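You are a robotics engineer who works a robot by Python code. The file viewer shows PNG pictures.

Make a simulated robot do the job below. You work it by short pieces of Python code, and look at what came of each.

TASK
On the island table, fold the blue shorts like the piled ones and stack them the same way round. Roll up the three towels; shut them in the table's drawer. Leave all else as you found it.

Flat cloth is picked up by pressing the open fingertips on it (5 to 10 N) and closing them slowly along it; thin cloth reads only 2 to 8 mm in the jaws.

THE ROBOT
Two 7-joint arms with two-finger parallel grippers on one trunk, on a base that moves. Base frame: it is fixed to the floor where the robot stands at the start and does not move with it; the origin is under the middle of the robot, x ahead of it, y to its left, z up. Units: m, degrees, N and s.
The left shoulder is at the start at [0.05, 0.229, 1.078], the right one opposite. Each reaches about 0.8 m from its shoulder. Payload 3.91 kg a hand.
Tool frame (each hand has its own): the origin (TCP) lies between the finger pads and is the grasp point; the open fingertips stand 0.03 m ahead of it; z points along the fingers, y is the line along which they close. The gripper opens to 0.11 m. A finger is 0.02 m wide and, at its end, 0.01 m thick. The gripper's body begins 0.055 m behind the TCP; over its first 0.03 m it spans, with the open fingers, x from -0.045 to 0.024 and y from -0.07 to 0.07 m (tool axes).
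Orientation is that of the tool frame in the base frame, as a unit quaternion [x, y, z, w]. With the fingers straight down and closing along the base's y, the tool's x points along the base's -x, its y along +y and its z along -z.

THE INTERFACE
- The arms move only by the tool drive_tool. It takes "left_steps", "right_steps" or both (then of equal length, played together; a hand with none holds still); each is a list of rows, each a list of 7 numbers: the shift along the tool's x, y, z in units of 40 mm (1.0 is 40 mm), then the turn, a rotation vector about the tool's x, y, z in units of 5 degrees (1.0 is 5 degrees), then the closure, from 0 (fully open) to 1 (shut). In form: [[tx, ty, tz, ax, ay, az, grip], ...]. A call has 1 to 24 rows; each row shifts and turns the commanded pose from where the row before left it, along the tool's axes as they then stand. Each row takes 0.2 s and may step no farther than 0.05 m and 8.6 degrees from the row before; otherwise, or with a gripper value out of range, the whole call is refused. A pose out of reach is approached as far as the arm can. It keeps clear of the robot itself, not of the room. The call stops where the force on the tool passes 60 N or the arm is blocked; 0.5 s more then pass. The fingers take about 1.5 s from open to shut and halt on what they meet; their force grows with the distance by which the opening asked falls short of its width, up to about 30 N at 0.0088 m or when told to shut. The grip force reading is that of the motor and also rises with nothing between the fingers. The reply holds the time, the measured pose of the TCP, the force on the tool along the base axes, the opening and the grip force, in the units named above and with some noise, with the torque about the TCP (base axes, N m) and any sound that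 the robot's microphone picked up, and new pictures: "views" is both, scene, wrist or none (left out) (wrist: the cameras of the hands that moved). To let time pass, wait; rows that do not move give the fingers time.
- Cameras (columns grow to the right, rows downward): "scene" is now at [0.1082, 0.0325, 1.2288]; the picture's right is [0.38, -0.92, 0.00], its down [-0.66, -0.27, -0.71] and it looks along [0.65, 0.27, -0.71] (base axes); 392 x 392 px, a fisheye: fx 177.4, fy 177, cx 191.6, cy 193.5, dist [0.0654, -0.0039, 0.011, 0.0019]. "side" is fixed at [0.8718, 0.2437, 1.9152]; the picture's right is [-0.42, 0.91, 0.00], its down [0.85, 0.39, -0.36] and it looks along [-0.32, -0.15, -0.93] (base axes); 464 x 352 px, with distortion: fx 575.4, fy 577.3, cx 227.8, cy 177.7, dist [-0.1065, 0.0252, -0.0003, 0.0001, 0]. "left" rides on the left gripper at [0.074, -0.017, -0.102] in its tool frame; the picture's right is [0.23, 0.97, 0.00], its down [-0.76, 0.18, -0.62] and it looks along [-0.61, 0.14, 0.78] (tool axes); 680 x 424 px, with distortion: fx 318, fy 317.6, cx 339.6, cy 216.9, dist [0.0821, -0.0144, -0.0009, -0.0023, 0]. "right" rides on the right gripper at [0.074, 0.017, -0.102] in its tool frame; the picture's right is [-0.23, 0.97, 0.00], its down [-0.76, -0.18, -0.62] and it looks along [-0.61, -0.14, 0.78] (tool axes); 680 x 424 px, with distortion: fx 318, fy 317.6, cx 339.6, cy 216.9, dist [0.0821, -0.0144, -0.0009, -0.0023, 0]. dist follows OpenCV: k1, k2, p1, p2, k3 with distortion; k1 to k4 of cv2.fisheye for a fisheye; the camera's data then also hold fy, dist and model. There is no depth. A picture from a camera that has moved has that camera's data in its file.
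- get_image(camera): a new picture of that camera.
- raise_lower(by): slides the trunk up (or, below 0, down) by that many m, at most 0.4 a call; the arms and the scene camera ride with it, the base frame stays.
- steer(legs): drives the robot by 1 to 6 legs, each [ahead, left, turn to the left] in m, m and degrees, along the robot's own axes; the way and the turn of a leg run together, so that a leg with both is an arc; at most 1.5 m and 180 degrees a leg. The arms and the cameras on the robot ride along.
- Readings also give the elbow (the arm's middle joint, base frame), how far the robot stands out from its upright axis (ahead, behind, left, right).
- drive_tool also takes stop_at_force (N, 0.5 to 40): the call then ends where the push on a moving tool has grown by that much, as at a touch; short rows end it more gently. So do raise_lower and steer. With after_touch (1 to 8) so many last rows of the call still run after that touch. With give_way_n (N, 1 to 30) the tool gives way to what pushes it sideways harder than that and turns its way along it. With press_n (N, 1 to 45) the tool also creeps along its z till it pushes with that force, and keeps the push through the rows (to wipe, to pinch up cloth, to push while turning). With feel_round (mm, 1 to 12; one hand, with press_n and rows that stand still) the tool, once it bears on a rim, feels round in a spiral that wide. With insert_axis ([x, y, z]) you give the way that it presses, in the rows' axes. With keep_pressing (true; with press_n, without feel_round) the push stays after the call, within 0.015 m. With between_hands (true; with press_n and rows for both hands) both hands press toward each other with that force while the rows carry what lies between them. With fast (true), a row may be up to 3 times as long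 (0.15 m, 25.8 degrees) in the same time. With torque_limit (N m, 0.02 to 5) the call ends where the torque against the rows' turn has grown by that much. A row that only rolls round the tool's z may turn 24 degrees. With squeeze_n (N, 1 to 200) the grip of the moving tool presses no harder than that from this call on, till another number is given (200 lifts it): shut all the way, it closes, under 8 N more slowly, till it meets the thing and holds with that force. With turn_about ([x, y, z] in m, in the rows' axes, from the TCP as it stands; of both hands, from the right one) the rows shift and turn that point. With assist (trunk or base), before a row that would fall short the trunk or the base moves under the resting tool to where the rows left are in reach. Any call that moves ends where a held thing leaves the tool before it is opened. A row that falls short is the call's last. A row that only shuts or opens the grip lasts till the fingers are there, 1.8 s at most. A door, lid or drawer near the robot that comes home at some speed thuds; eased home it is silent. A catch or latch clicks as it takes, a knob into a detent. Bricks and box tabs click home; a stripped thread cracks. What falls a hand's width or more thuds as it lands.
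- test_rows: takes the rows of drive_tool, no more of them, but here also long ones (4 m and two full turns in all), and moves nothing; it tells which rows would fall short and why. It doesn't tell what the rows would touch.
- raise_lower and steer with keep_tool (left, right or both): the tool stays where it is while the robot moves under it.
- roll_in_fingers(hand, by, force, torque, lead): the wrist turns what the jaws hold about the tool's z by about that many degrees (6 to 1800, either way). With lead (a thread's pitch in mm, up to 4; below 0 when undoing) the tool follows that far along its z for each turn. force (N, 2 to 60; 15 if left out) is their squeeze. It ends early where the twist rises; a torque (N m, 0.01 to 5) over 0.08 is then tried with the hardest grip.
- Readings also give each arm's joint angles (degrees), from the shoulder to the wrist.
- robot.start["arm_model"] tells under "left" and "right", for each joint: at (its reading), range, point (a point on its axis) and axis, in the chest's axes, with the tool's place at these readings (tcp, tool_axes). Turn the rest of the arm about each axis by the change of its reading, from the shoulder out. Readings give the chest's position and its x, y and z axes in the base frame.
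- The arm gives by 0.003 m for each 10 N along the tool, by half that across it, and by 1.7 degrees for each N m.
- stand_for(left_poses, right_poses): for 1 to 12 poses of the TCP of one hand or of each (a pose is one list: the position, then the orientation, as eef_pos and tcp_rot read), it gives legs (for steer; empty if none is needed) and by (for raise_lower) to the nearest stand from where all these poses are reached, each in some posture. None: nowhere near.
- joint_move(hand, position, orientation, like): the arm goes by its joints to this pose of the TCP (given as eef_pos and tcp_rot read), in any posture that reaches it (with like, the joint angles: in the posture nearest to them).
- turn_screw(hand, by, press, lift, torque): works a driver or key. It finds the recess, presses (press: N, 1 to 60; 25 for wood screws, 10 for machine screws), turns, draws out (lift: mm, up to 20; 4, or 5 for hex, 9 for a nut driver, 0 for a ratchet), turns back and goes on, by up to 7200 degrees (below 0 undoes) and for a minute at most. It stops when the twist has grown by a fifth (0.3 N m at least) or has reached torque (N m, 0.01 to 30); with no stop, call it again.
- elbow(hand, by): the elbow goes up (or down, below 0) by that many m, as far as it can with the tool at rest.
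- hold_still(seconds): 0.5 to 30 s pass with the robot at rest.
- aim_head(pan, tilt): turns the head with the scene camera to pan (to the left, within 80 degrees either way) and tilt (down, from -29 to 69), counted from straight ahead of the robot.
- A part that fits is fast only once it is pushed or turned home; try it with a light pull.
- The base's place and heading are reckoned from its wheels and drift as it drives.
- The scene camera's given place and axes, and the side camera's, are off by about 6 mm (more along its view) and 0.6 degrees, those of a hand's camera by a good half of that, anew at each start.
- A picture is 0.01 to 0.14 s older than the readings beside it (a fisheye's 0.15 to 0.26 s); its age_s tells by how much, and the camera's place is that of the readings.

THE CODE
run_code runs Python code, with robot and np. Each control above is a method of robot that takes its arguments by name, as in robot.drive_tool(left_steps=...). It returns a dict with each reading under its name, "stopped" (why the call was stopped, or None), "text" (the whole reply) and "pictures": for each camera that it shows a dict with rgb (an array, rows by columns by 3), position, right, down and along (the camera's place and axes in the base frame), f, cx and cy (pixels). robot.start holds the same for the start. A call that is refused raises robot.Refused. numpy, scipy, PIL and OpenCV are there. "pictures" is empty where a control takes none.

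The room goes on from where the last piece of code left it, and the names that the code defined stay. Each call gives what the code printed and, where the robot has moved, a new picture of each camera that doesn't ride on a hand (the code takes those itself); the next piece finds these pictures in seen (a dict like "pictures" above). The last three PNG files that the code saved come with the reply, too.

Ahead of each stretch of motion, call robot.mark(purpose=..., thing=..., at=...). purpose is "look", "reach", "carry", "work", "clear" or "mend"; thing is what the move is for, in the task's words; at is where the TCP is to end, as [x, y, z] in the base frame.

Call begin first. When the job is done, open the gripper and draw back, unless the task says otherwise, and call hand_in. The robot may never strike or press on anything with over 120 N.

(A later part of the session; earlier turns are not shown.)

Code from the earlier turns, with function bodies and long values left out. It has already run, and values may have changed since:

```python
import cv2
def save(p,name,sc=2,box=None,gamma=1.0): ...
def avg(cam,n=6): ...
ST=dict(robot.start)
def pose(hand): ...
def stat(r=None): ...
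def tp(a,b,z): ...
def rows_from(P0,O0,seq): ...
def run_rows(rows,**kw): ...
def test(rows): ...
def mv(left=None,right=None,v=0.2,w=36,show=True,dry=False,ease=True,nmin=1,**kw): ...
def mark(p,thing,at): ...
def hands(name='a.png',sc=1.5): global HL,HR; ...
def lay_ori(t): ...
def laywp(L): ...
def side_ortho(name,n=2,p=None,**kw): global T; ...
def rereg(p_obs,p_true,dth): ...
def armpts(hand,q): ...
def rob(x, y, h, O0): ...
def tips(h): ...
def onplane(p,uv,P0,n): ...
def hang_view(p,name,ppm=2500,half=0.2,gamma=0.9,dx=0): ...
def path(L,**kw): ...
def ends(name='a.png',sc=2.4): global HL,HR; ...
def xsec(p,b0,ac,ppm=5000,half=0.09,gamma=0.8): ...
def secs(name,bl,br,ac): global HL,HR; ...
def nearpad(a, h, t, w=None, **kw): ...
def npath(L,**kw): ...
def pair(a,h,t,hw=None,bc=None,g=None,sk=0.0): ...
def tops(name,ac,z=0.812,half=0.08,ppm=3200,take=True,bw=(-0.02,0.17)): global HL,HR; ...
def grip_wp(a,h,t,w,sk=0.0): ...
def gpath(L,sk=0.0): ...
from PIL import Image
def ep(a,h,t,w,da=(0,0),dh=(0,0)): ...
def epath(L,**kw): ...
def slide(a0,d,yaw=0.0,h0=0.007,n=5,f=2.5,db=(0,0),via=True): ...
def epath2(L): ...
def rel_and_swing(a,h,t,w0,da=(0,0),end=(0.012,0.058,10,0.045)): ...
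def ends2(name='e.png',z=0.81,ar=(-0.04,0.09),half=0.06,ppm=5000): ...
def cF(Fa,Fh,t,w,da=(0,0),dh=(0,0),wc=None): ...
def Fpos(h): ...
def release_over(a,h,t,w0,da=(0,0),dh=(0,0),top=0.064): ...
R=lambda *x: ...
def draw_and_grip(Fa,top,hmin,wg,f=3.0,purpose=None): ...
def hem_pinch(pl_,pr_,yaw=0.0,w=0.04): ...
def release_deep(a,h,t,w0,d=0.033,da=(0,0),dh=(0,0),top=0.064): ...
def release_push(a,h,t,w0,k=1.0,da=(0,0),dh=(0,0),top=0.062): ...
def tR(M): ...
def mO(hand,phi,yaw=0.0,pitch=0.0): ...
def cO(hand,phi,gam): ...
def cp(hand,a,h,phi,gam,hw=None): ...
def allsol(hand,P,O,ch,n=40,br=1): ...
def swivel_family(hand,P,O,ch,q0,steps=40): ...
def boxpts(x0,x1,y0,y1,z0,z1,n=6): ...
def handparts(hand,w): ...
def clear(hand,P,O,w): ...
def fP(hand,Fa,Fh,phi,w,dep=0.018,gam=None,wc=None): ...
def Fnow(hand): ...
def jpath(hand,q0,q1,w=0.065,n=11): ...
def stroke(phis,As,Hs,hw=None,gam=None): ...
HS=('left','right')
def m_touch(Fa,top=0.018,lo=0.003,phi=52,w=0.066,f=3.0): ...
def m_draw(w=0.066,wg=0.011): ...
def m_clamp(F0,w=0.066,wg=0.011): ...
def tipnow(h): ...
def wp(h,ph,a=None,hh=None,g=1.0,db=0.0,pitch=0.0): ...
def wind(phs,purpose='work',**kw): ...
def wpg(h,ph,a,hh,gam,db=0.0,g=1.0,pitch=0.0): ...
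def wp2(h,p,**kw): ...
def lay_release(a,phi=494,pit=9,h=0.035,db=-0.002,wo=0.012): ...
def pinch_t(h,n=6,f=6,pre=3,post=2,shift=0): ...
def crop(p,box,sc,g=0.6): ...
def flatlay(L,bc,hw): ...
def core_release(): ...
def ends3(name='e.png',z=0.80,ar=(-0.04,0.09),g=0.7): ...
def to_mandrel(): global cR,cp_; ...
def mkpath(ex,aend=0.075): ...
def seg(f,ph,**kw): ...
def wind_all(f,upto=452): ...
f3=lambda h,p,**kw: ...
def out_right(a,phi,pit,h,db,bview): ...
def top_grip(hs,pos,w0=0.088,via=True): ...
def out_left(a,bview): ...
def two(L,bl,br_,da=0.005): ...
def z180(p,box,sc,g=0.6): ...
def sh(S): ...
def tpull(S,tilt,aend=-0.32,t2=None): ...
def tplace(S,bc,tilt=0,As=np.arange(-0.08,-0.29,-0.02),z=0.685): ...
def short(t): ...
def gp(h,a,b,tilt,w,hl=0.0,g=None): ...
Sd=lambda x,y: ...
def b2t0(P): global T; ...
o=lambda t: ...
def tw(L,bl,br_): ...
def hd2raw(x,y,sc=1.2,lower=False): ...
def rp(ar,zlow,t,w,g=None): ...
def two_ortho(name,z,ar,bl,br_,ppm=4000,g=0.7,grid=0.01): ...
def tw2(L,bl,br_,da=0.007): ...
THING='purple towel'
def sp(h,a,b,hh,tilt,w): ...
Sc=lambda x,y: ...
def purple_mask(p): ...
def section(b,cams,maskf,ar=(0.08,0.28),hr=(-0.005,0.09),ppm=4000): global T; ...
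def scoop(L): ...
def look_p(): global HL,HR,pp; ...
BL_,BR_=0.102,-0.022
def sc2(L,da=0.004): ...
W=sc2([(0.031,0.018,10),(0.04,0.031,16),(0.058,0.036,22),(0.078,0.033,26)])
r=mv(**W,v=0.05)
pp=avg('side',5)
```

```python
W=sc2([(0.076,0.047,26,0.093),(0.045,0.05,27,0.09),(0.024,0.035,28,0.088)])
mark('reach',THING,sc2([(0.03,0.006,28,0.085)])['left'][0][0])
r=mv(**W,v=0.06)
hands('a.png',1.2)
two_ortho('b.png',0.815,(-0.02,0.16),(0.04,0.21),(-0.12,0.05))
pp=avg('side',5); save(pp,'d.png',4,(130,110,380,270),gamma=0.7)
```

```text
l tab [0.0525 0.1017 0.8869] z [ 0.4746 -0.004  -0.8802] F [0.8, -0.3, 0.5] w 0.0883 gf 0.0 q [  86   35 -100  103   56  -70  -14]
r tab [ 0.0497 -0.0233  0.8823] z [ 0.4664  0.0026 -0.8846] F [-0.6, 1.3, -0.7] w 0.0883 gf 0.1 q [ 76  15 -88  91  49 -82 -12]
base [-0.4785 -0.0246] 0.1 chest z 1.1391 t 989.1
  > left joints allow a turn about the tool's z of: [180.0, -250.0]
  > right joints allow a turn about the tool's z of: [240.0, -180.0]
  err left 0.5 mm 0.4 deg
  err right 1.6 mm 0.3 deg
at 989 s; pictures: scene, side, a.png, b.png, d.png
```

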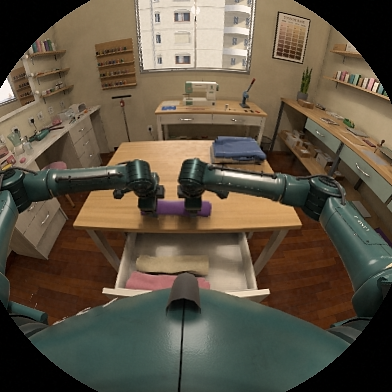

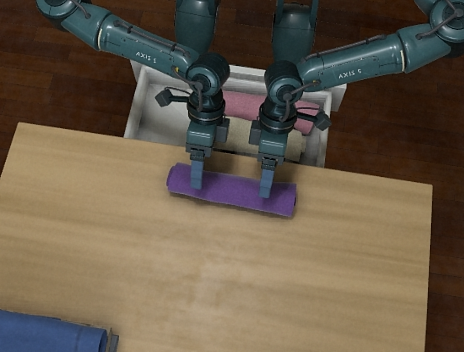

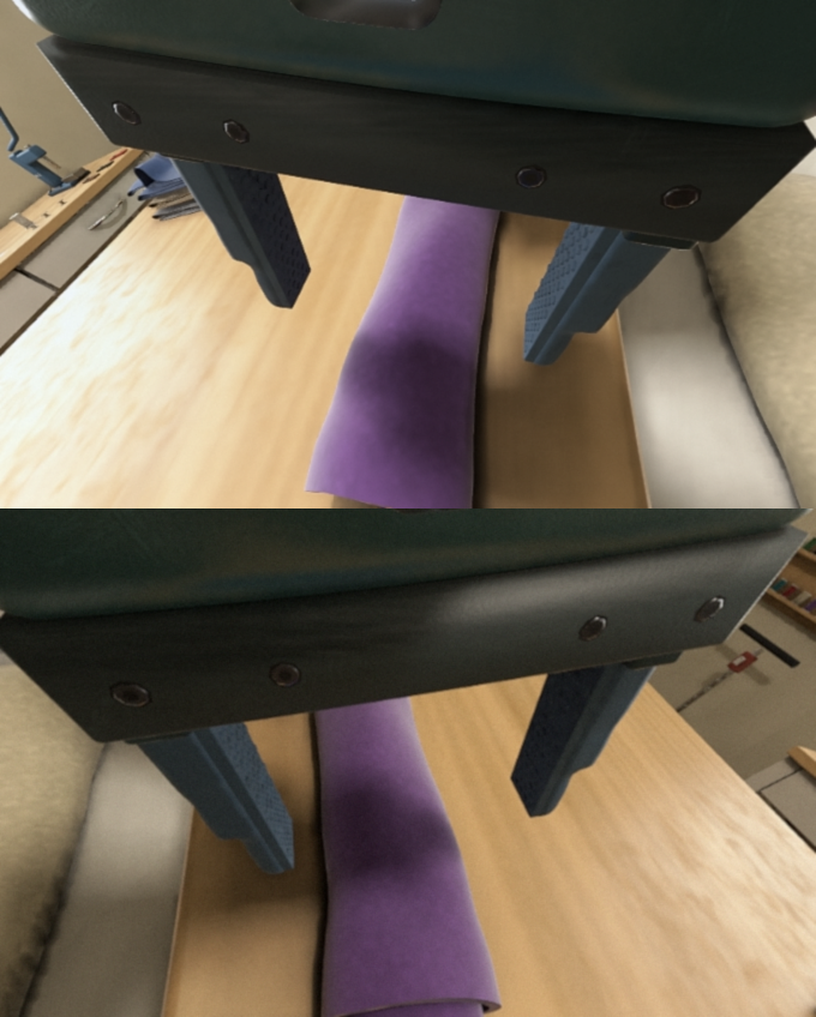

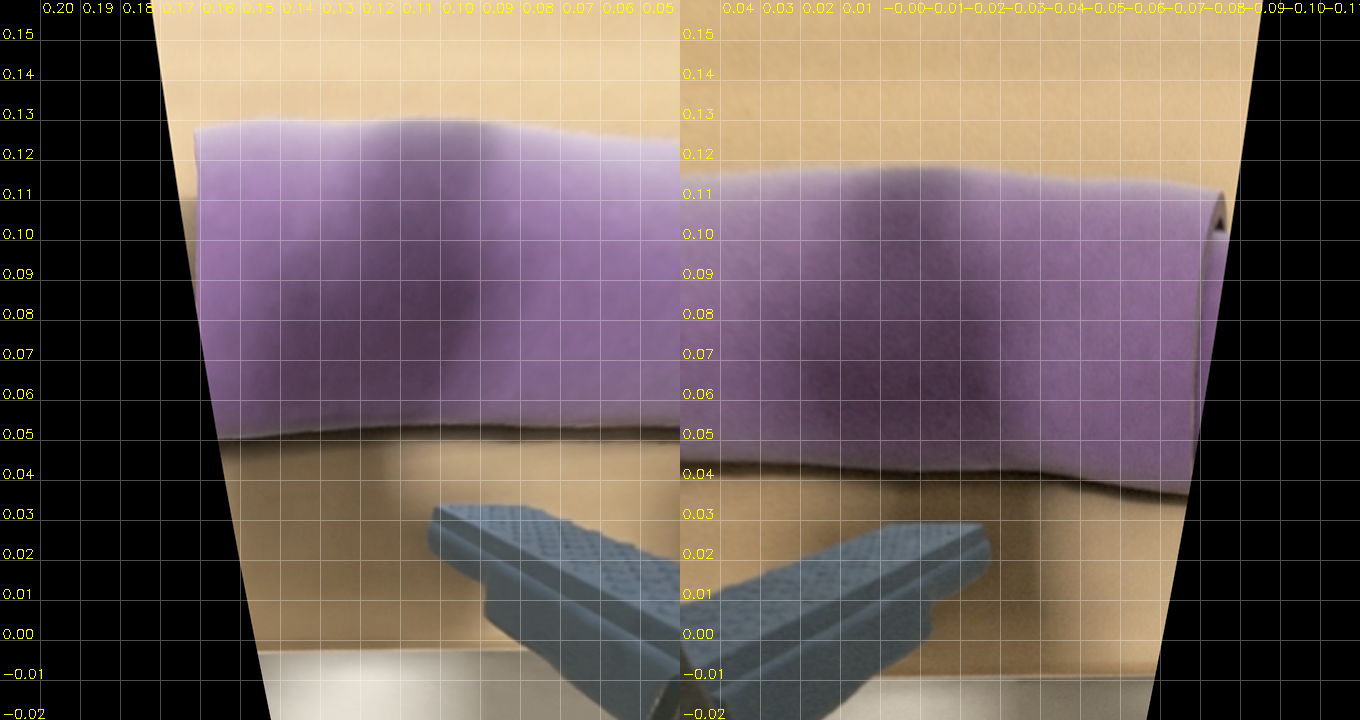

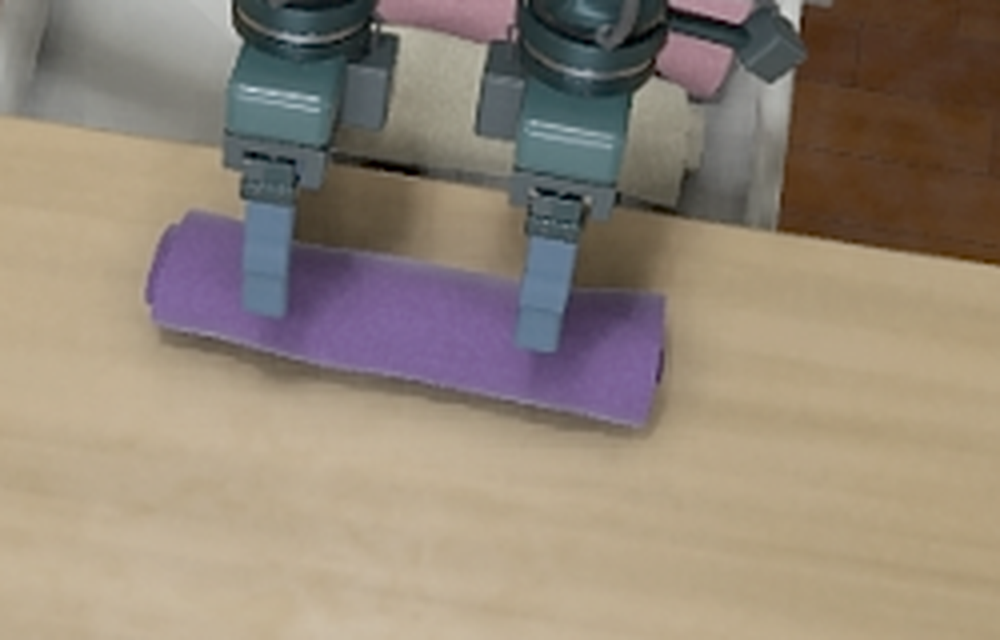

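```python
W=sc2([(0.026,0.012,26,0.093),(0.04,0.0048,24,0.088)],da=0.011)
mark('reach',THING,W['left'][-1][0])
r=mv(**W,v=0.06,show=False); print(r['stopped'],ST['left_contact_force'],ST['right_contact_force'])
W=sc2([(0.047,0.0048,24,0.079),(0.054,0.0048,24,0.07),(0.06,0.0048,24,0.061),(0.066,0.0048,24,0.052)],da=0.011)
mark('work',THING,W['left'][-1][0])
r=run_rows({h:rows_from(*pose(h),W[h]) for h in HS}); stat(r)
hands('a.png',1.2)
pp=avg('side',5); save(pp,'d.png',4,(130,110,380,270),gamma=0.7)
```

```text
None [0.7, -0.6, 0.5] [-0.9, 1.0, -0.7]
l tab [0.0892 0.1025 0.8482] z [ 0.4048  0.0055 -0.9144] F [0.4, -0.9, 0.7] w 0.0515 gf 0.1 q [  82   29 -100   88   60  -66  -23]
r tab [ 0.0781 -0.0218  0.8434] z [ 0.4035 -0.0036 -0.915 ] F [-1.1, 1.0, -0.7] w 0.0518 gf 0.1 q [ 73  11 -88  78  51 -77 -19]
base [-0.4785 -0.0246] 0.1 chest z 1.1391 t 991.7
  > left joints allow a turn about the tool's z of: [160.0, -260.0]
  > right joints allow a turn about the tool's z of: [240.0, -160.0]
at 992 s; pictures: scene, side, a.png, d.png
```

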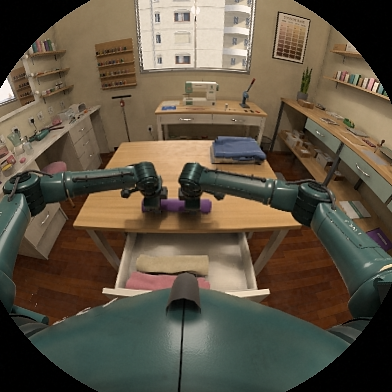

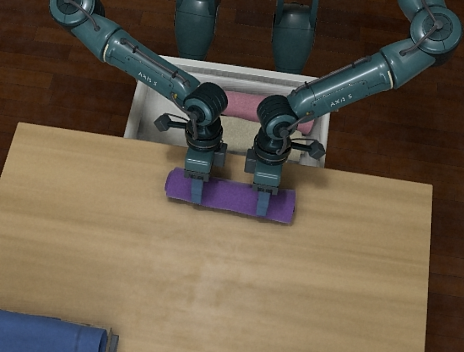

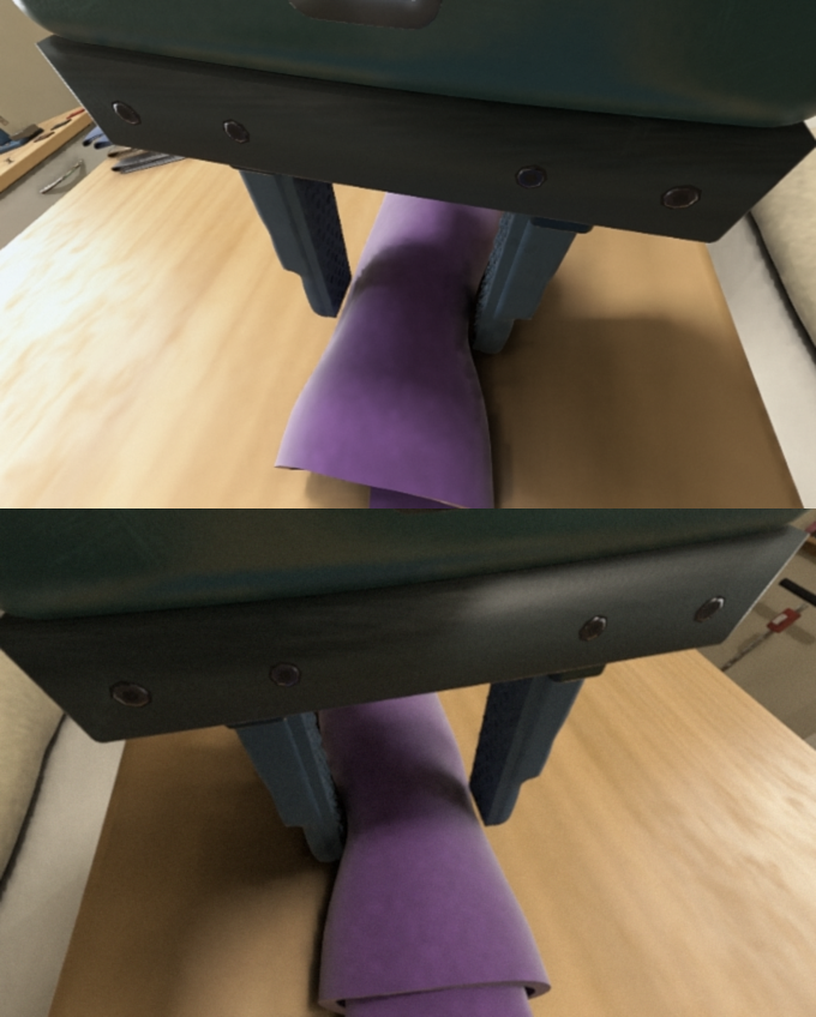

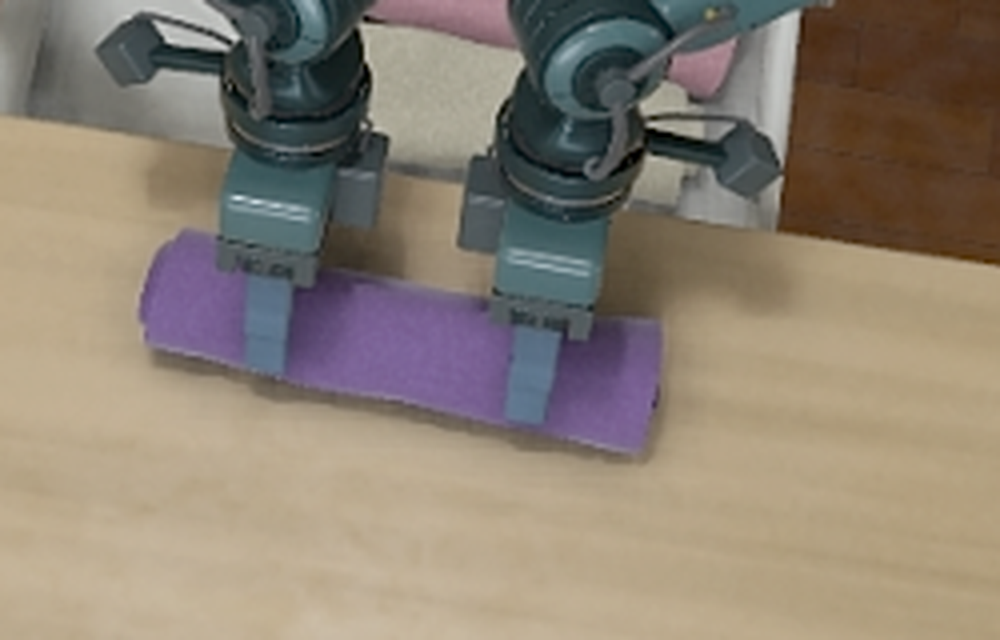

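```python
pp=avg('side',6); HL=avg('left',4); HR=avg('right',4)
o=section(0.102,[(pp,1),(HL,0)],None,ppm=4500,ar=(0.04,0.19),hr=(-0.005,0.07))+section(-0.022,[(pp,1),(HR,0)],None,ppm=4500,ar=(0.04,0.19),hr=(-0.005,0.07))
Image.fromarray(np.vstack([np.hstack(o[:2]),np.hstack(o[2:])])).save('b.png')
```

```text
at 992 s; pictures: b.png
```

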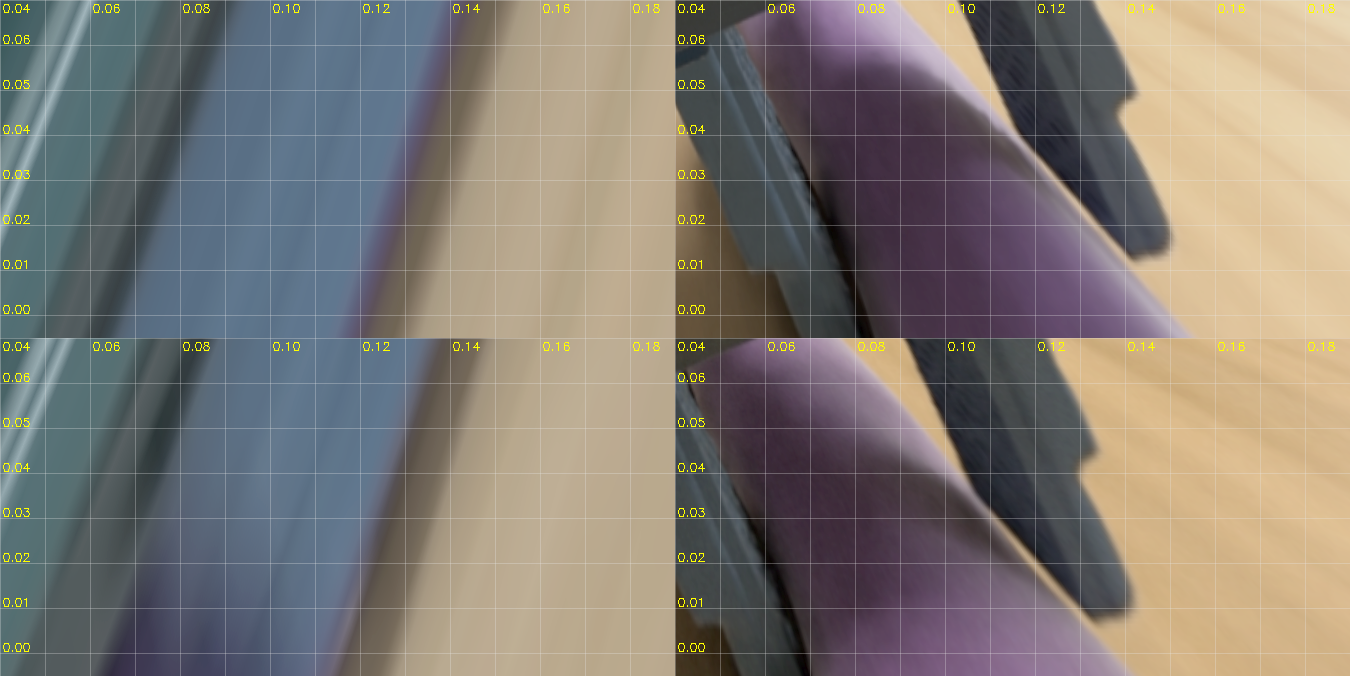

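```python
W=sc2([(0.066,0.004,19,0.057),(0.068,0.0035,17,0.052),(0.072,0.004,18,0.041),(0.076,0.004,20,0.031)],da=0.011)
r=run_rows({h:rows_from(*pose(h),W[h])+[[0,0,0,0,0,0,1.0]] for h in HS},squeeze_n=9); stat(r)
hands('a.png',1.2)
pp=avg('side',5); save(pp,'d.png',4,(130,110,380,270),gamma=0.7)
```

```text
l tab [0.0909 0.0994 0.8447] z [ 0.3484 -0.0109 -0.9373] F [1.3, -2.5, 4.1] w 0.0234 gf 5.6 q [  82   28 -100   84   66  -65  -27]
r tab [ 0.0791 -0.022   0.839 ] z [ 0.3463  0.0032 -0.9381] F [-0.6, 1.6, 1.4] w 0.0237 gf 5.7 q [ 72  10 -87  74  55 -77 -22]
base [-0.4785 -0.0246] 0.1 chest z 1.1385 t 995.6
  > left joints allow a turn about the tool's z of: [150.0, -260.0]
  > right joints allow a turn about the tool's z of: [240.0, -160.0]
at 996 s; pictures: scene, side, a.png, d.png
```

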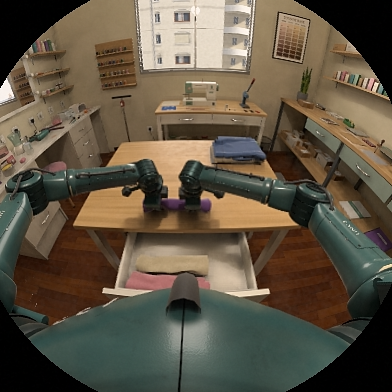

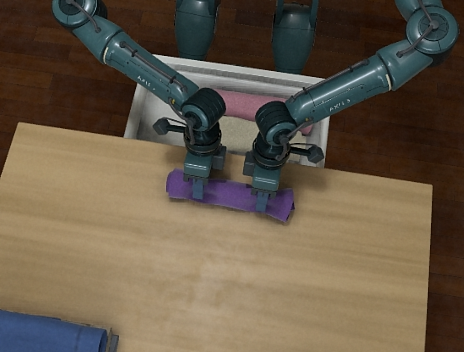

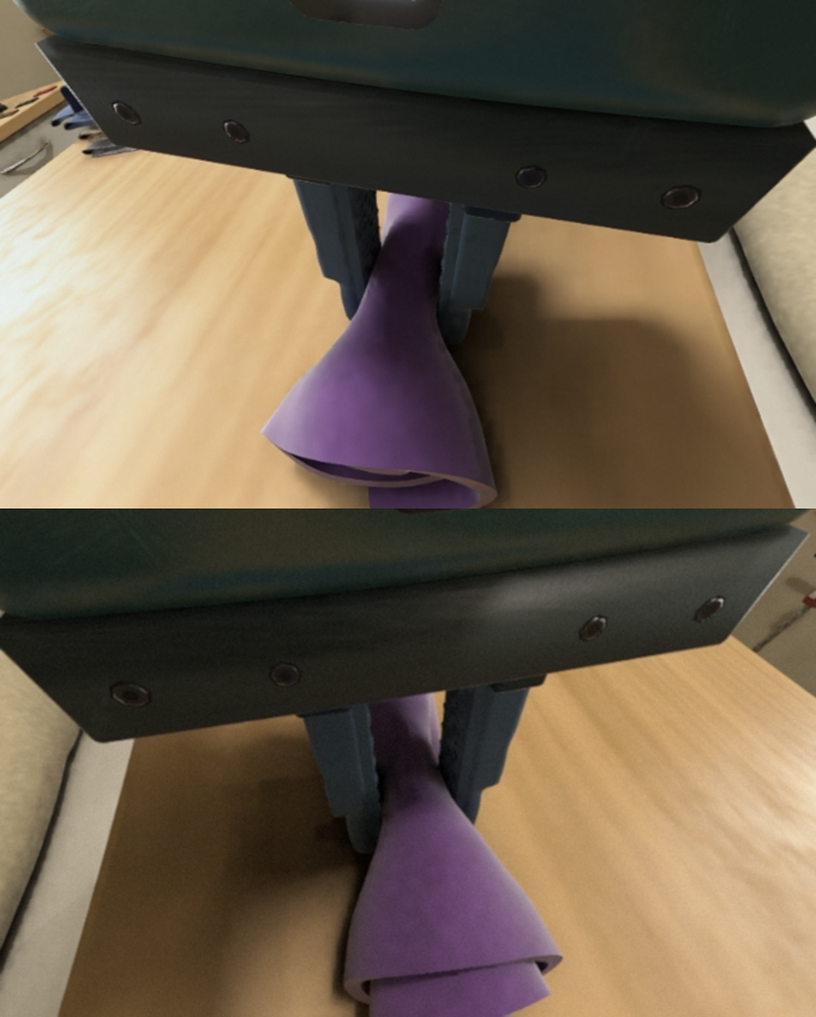

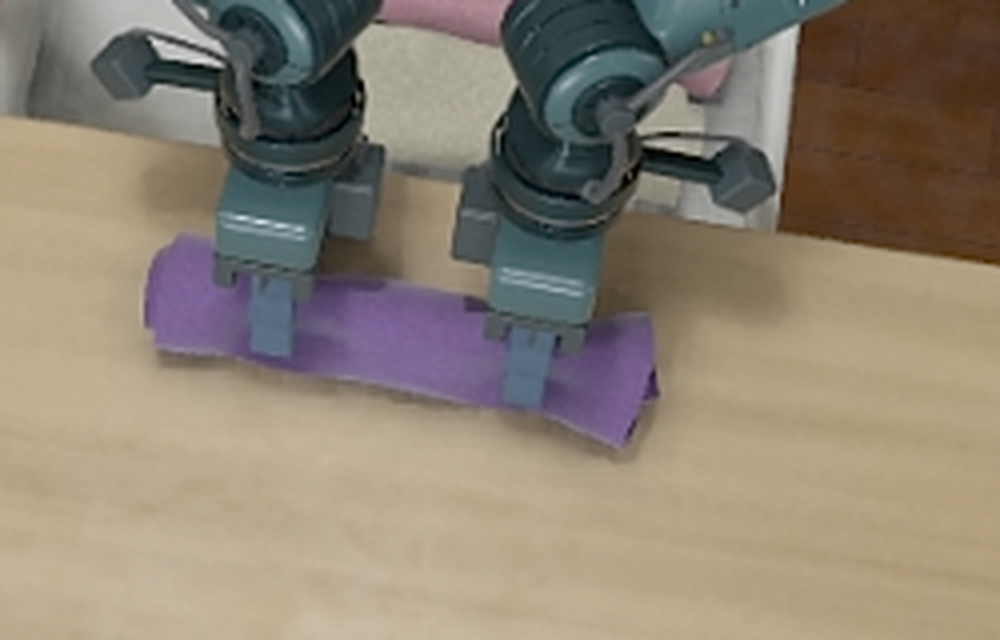

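```python
BL_,BR_=0.106,-0.016
W=tw2([(0.072,0.855,21,1.0),(-0.02,0.865,24,1.0),(-0.07,0.825,27,1.0),(-0.062,0.772,30,1.0)],BL_,BR_,da=0.007)
r=mv(**W,dry=True,v=0.14)
if 'every row' in r['text']:
    mark('carry',THING,tp(-0.06,BL_,0.72))
    r=mv(**W,v=0.14)
    hands('a.png',1.2)
    pp=avg('side',5); save(pp,'d.png',4,(130,50,380,210),gamma=0.7)
    ps=avg('scene',6); save(ps,'c.png',8,(100,210,270,300),gamma=0.6)
```

```text
11 rows: every row is in reach
l tab [-0.0699  0.1076  0.8003] z [ 0.4963  0.0108 -0.8681] F [0.9, -0.7, 0.3] w 0.0221 gf 5.7 q [  74   39 -110  122   32  -75    8]
r tab [-0.0764 -0.0161  0.7978] z [ 0.4962 -0.007  -0.8682] F [-1.3, 1.7, -0.9] w 0.0224 gf 6.4 q [  66   15 -100  108   33  -88   10]
base [-0.4785 -0.0246] 0.1 chest z 1.1384 t 998.5
  > left joints allow a turn about the tool's z of: [210.0, -240.0]
  > right joints allow a turn about the tool's z of: [210.0, -220.0]
  err left 2.7 mm 0.7 deg
  err right 0.7 mm 0.5 deg
at 999 s; pictures: scene, side, a.png, d.png, c.png
```

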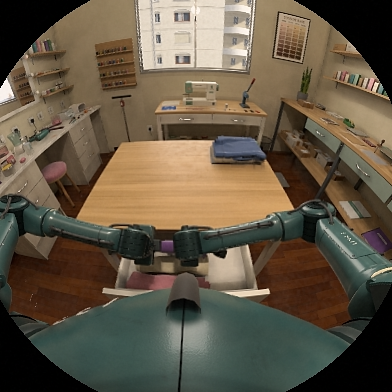

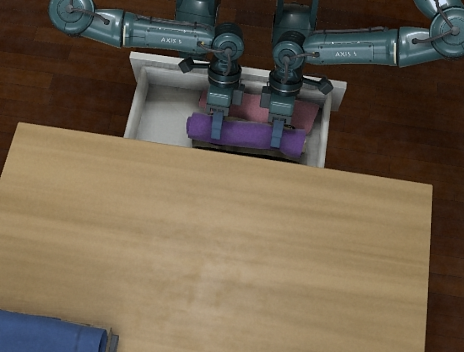

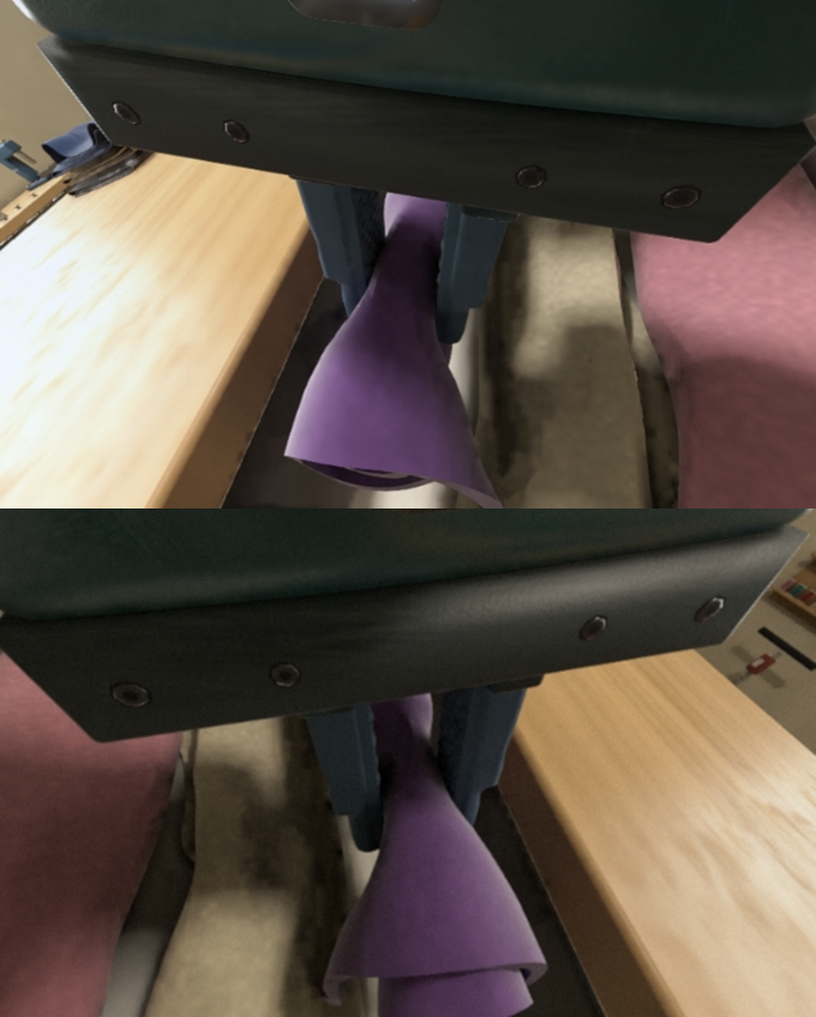

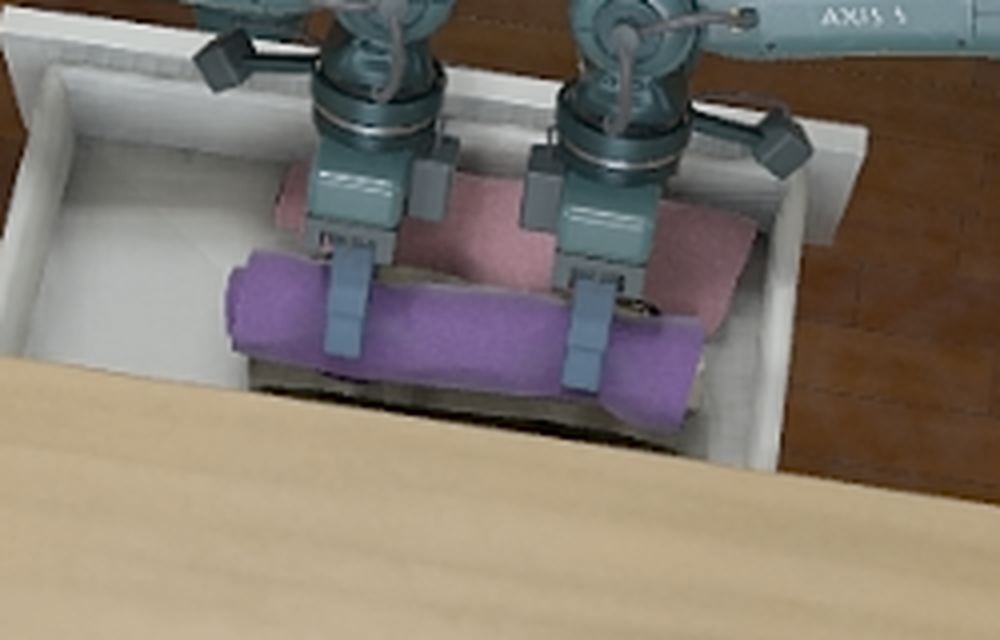

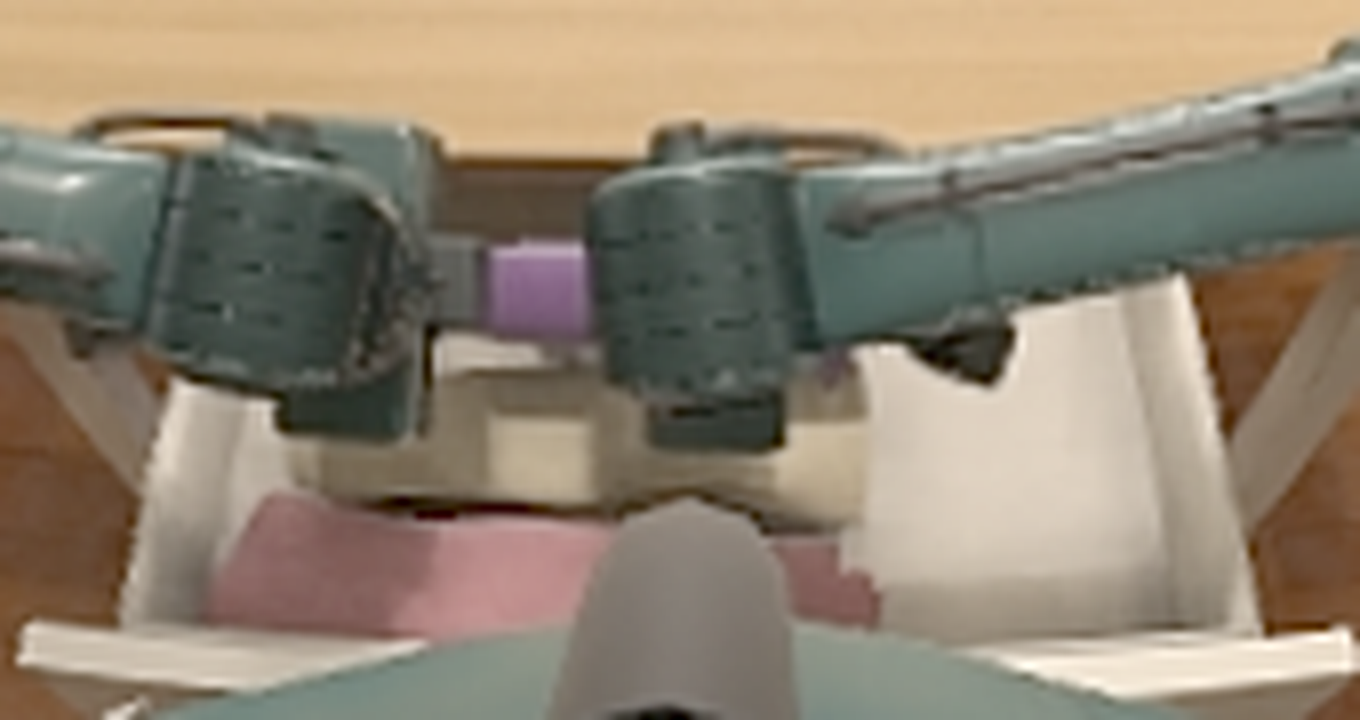

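```python
pp=avg('side',6); HL=avg('left',4); HR=avg('right',4)
kw=dict(ppm=3300,ar=(-0.16,0.05),hr=(-0.13,0.03))
def sec2(b,p,fr=0):
    im=section(b,[(p,fr)],None,**kw)[0]
    for g in np.arange(-0.12,0,0.01):
        y=int((kw['hr'][1]-g)*kw['ppm']); im[y]=im[y]*0.7+70; cv2.putText(im,f'{0.8+g:.2f}',(2,y-2),0,0.4,(255,255,0),1)
    return im
Image.fromarray(np.vstack([np.hstack([sec2(0.106,HL),sec2(0.16,HL)]),np.hstack([sec2(-0.016,HR),sec2(-0.07,HR)])])).save('b.png')
```

```text
at 999 s; pictures: b.png
```

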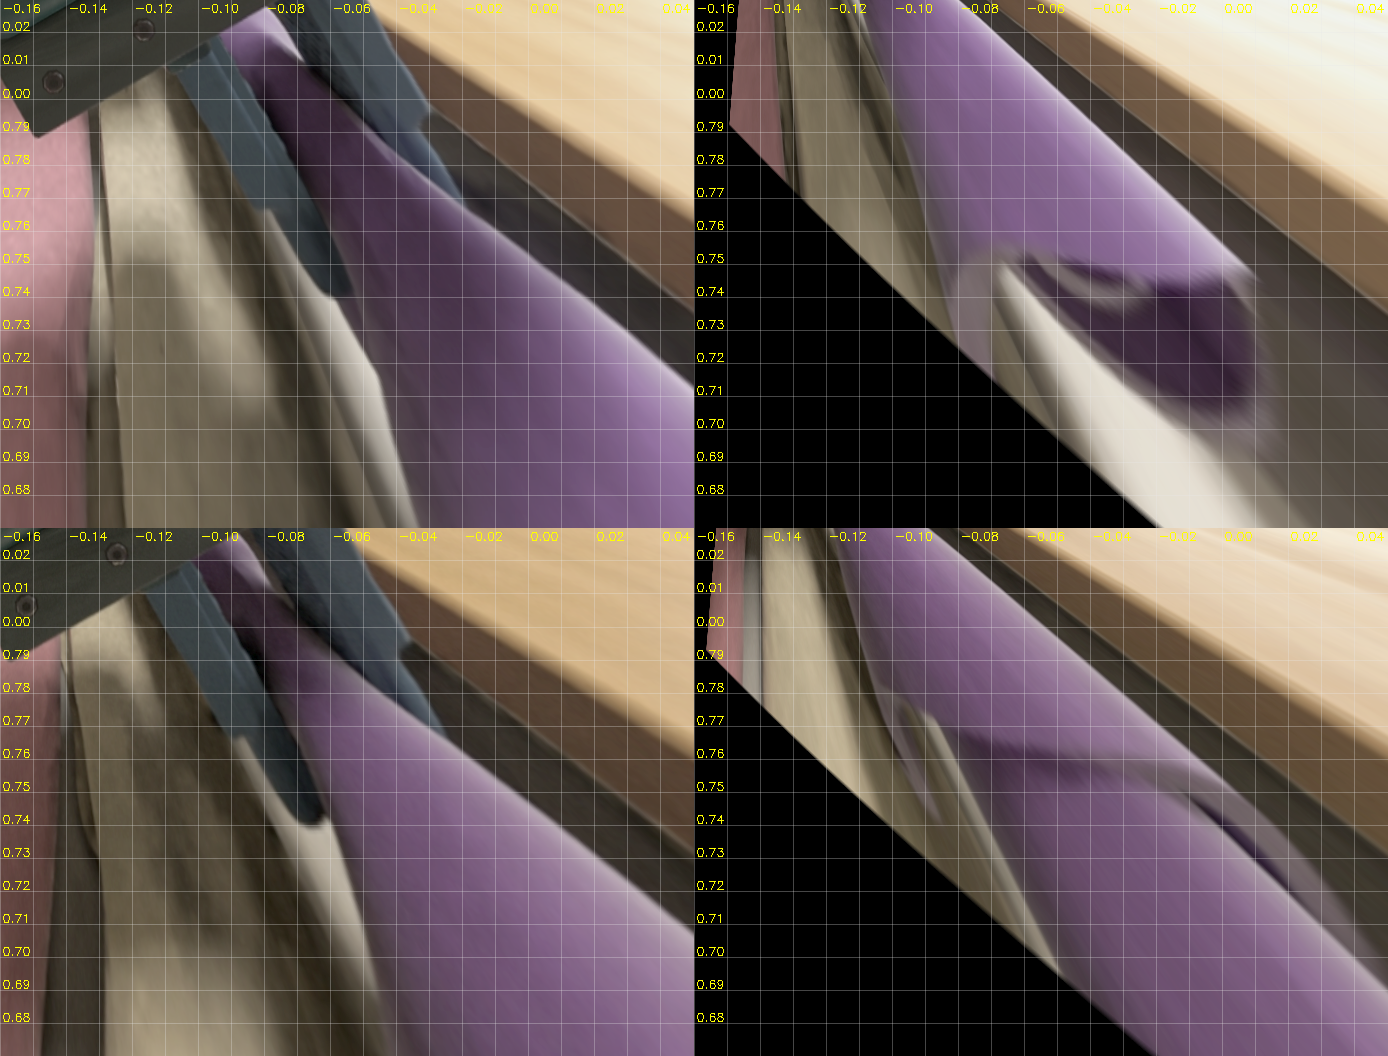

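```python
W=tw2([(-0.046,0.752,39,1.0),(-0.028,0.737,43,1.0),(-0.014,0.721,44,1.0)],BL_,BR_,da=0.004)
W2=tw2([(-0.023,0.706,38,1.0),(-0.039,0.699,32,1.0),(-0.055,0.697,27,1.0)],BL_,BR_,da=0.005)
t=test({h:rows_from(*pose(h),W[h]+W2[h]) for h in HS})['text']; print(t)
if 'every row' in t:
    r=mv(**W,v=0.05,stop_at_force=6)
    hands('a.png',1.2)
    ps=avg('scene',6); save(ps,'c.png',8,(100,210,270,300),gamma=0.6)
```

```text
every row is in reach
l tab [-0.031   0.1059  0.7477] z [ 0.6959 -0.0006 -0.7182] F [0.8, -0.8, 0.3] w 0.0211 gf 6.6 q [  66   35 -114  111    8  -70   17]
r tab [-0.0351 -0.0162  0.7422] z [ 0.6956  0.0051 -0.7184] F [-2.0, 2.2, -0.9] w 0.0224 gf 5.6 q [  61   12 -109   97   12  -80   16]
base [-0.4785 -0.0246] 0.1 chest z 1.1386 t 1002.0
  > left joints allow a turn about the tool's z of: [220.0, -240.0]
  > right joints allow a turn about the tool's z of: [200.0, -220.0]
  err left 0.7 mm 0.2 deg
  err right 0.5 mm 0.4 deg
at 1002 s; pictures: scene, side, a.png, c.png
```

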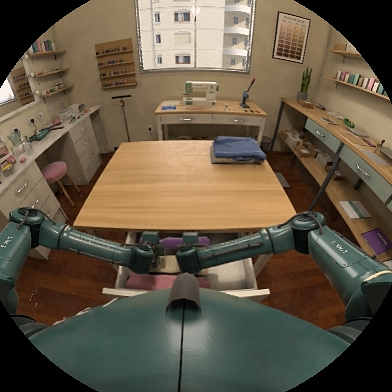

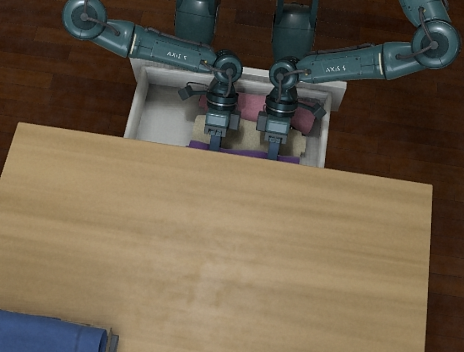

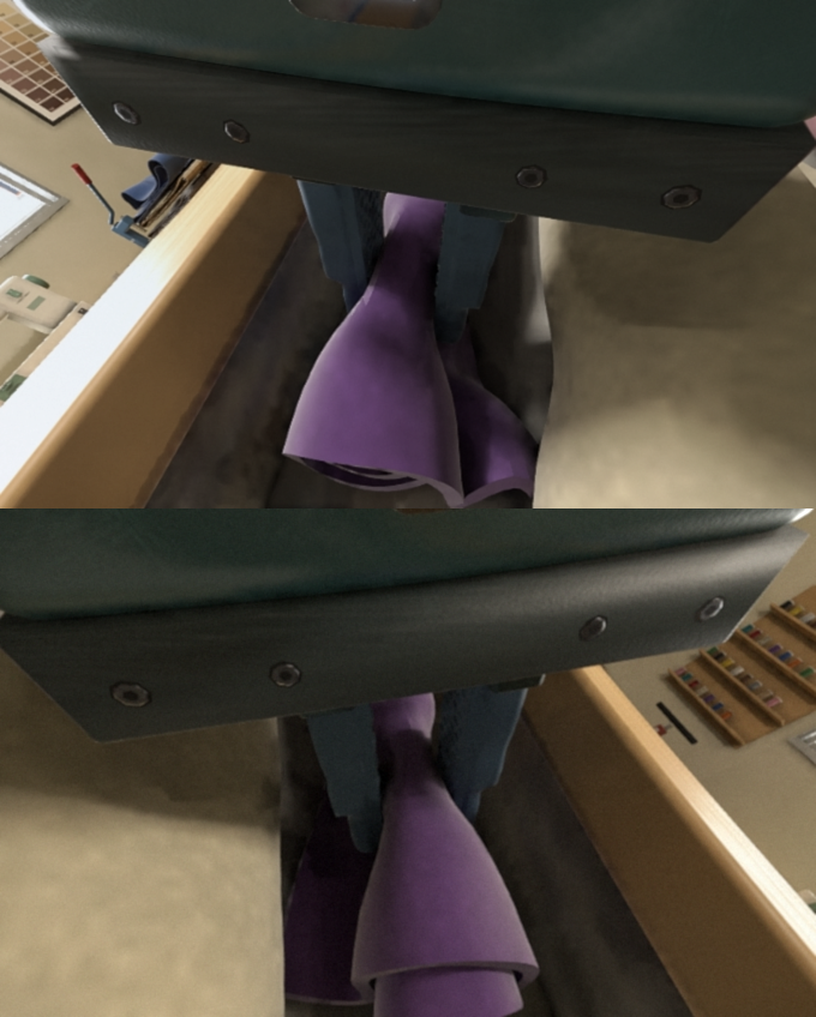

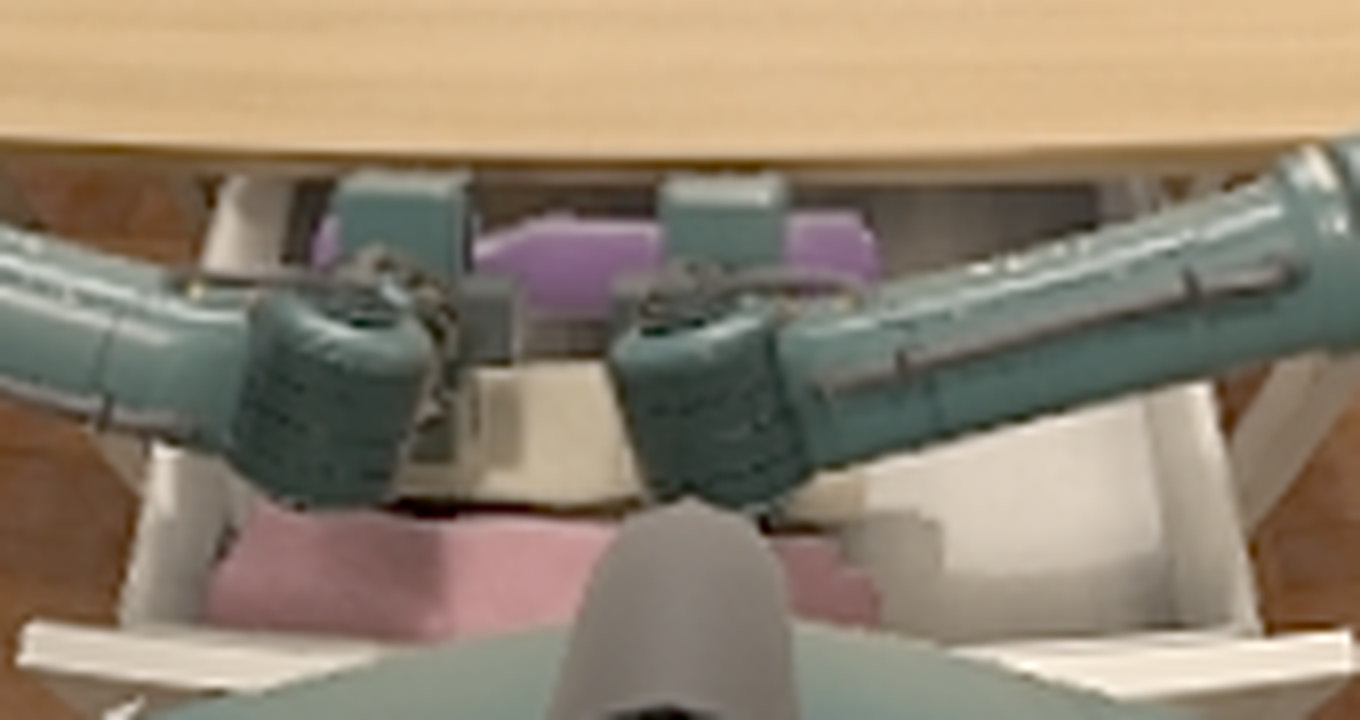

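```python
kw=dict(ppm=4000,ar=(-0.12,0.05),hr=(-0.13,-0.01))
HL=avg('left',4); HR=avg('right',4)
im0=np.hstack([sec2(0.16,HL),sec2(-0.07,HR)])
mark('mend',THING,tp(-0.06,BL_,0.72))
r=mv(**tw2([(-0.024,0.734,44,1.0),(-0.032,0.743,43,1.0)],BL_,BR_,da=0.004),v=0.04,stop_at_force=6)
HL=avg('left',4); HR=avg('right',4)
Image.fromarray(np.vstack([im0,np.hstack([sec2(0.16,HL),sec2(-0.07,HR)])])).save('b.png')
A_=z180(HL,(220,200,500,424),3,0.55); B_=z180(HR,(190,200,470,424),3,0.5)
Image.fromarray(np.vstack([np.array(A_),np.array(B_)])).save('a.png')
```

```text
l tab [-0.0484  0.1058  0.7694] z [ 0.685  -0.0008 -0.7285] F [1.0, -0.6, 0.2] w 0.0211 gf 6.3 q [  68   37 -114  117   10  -74   16]
r tab [-0.0524 -0.0155  0.7651] z [ 0.6833  0.0026 -0.7302] F [-1.8, 2.4, -1.0] w 0.0224 gf 6.5 q [  63   13 -108  103   15  -85   17]
base [-0.4785 -0.0246] 0.1 chest z 1.1388 t 1003.7
  > left joints allow a turn about the tool's z of: [220.0, -240.0]
  > right joints allow a turn about the tool's z of: [200.0, -230.0]
  err left 0.2 mm 0.3 deg
  err right 0.6 mm 0.3 deg
at 1004 s; pictures: scene, side, b.png, a.png
```

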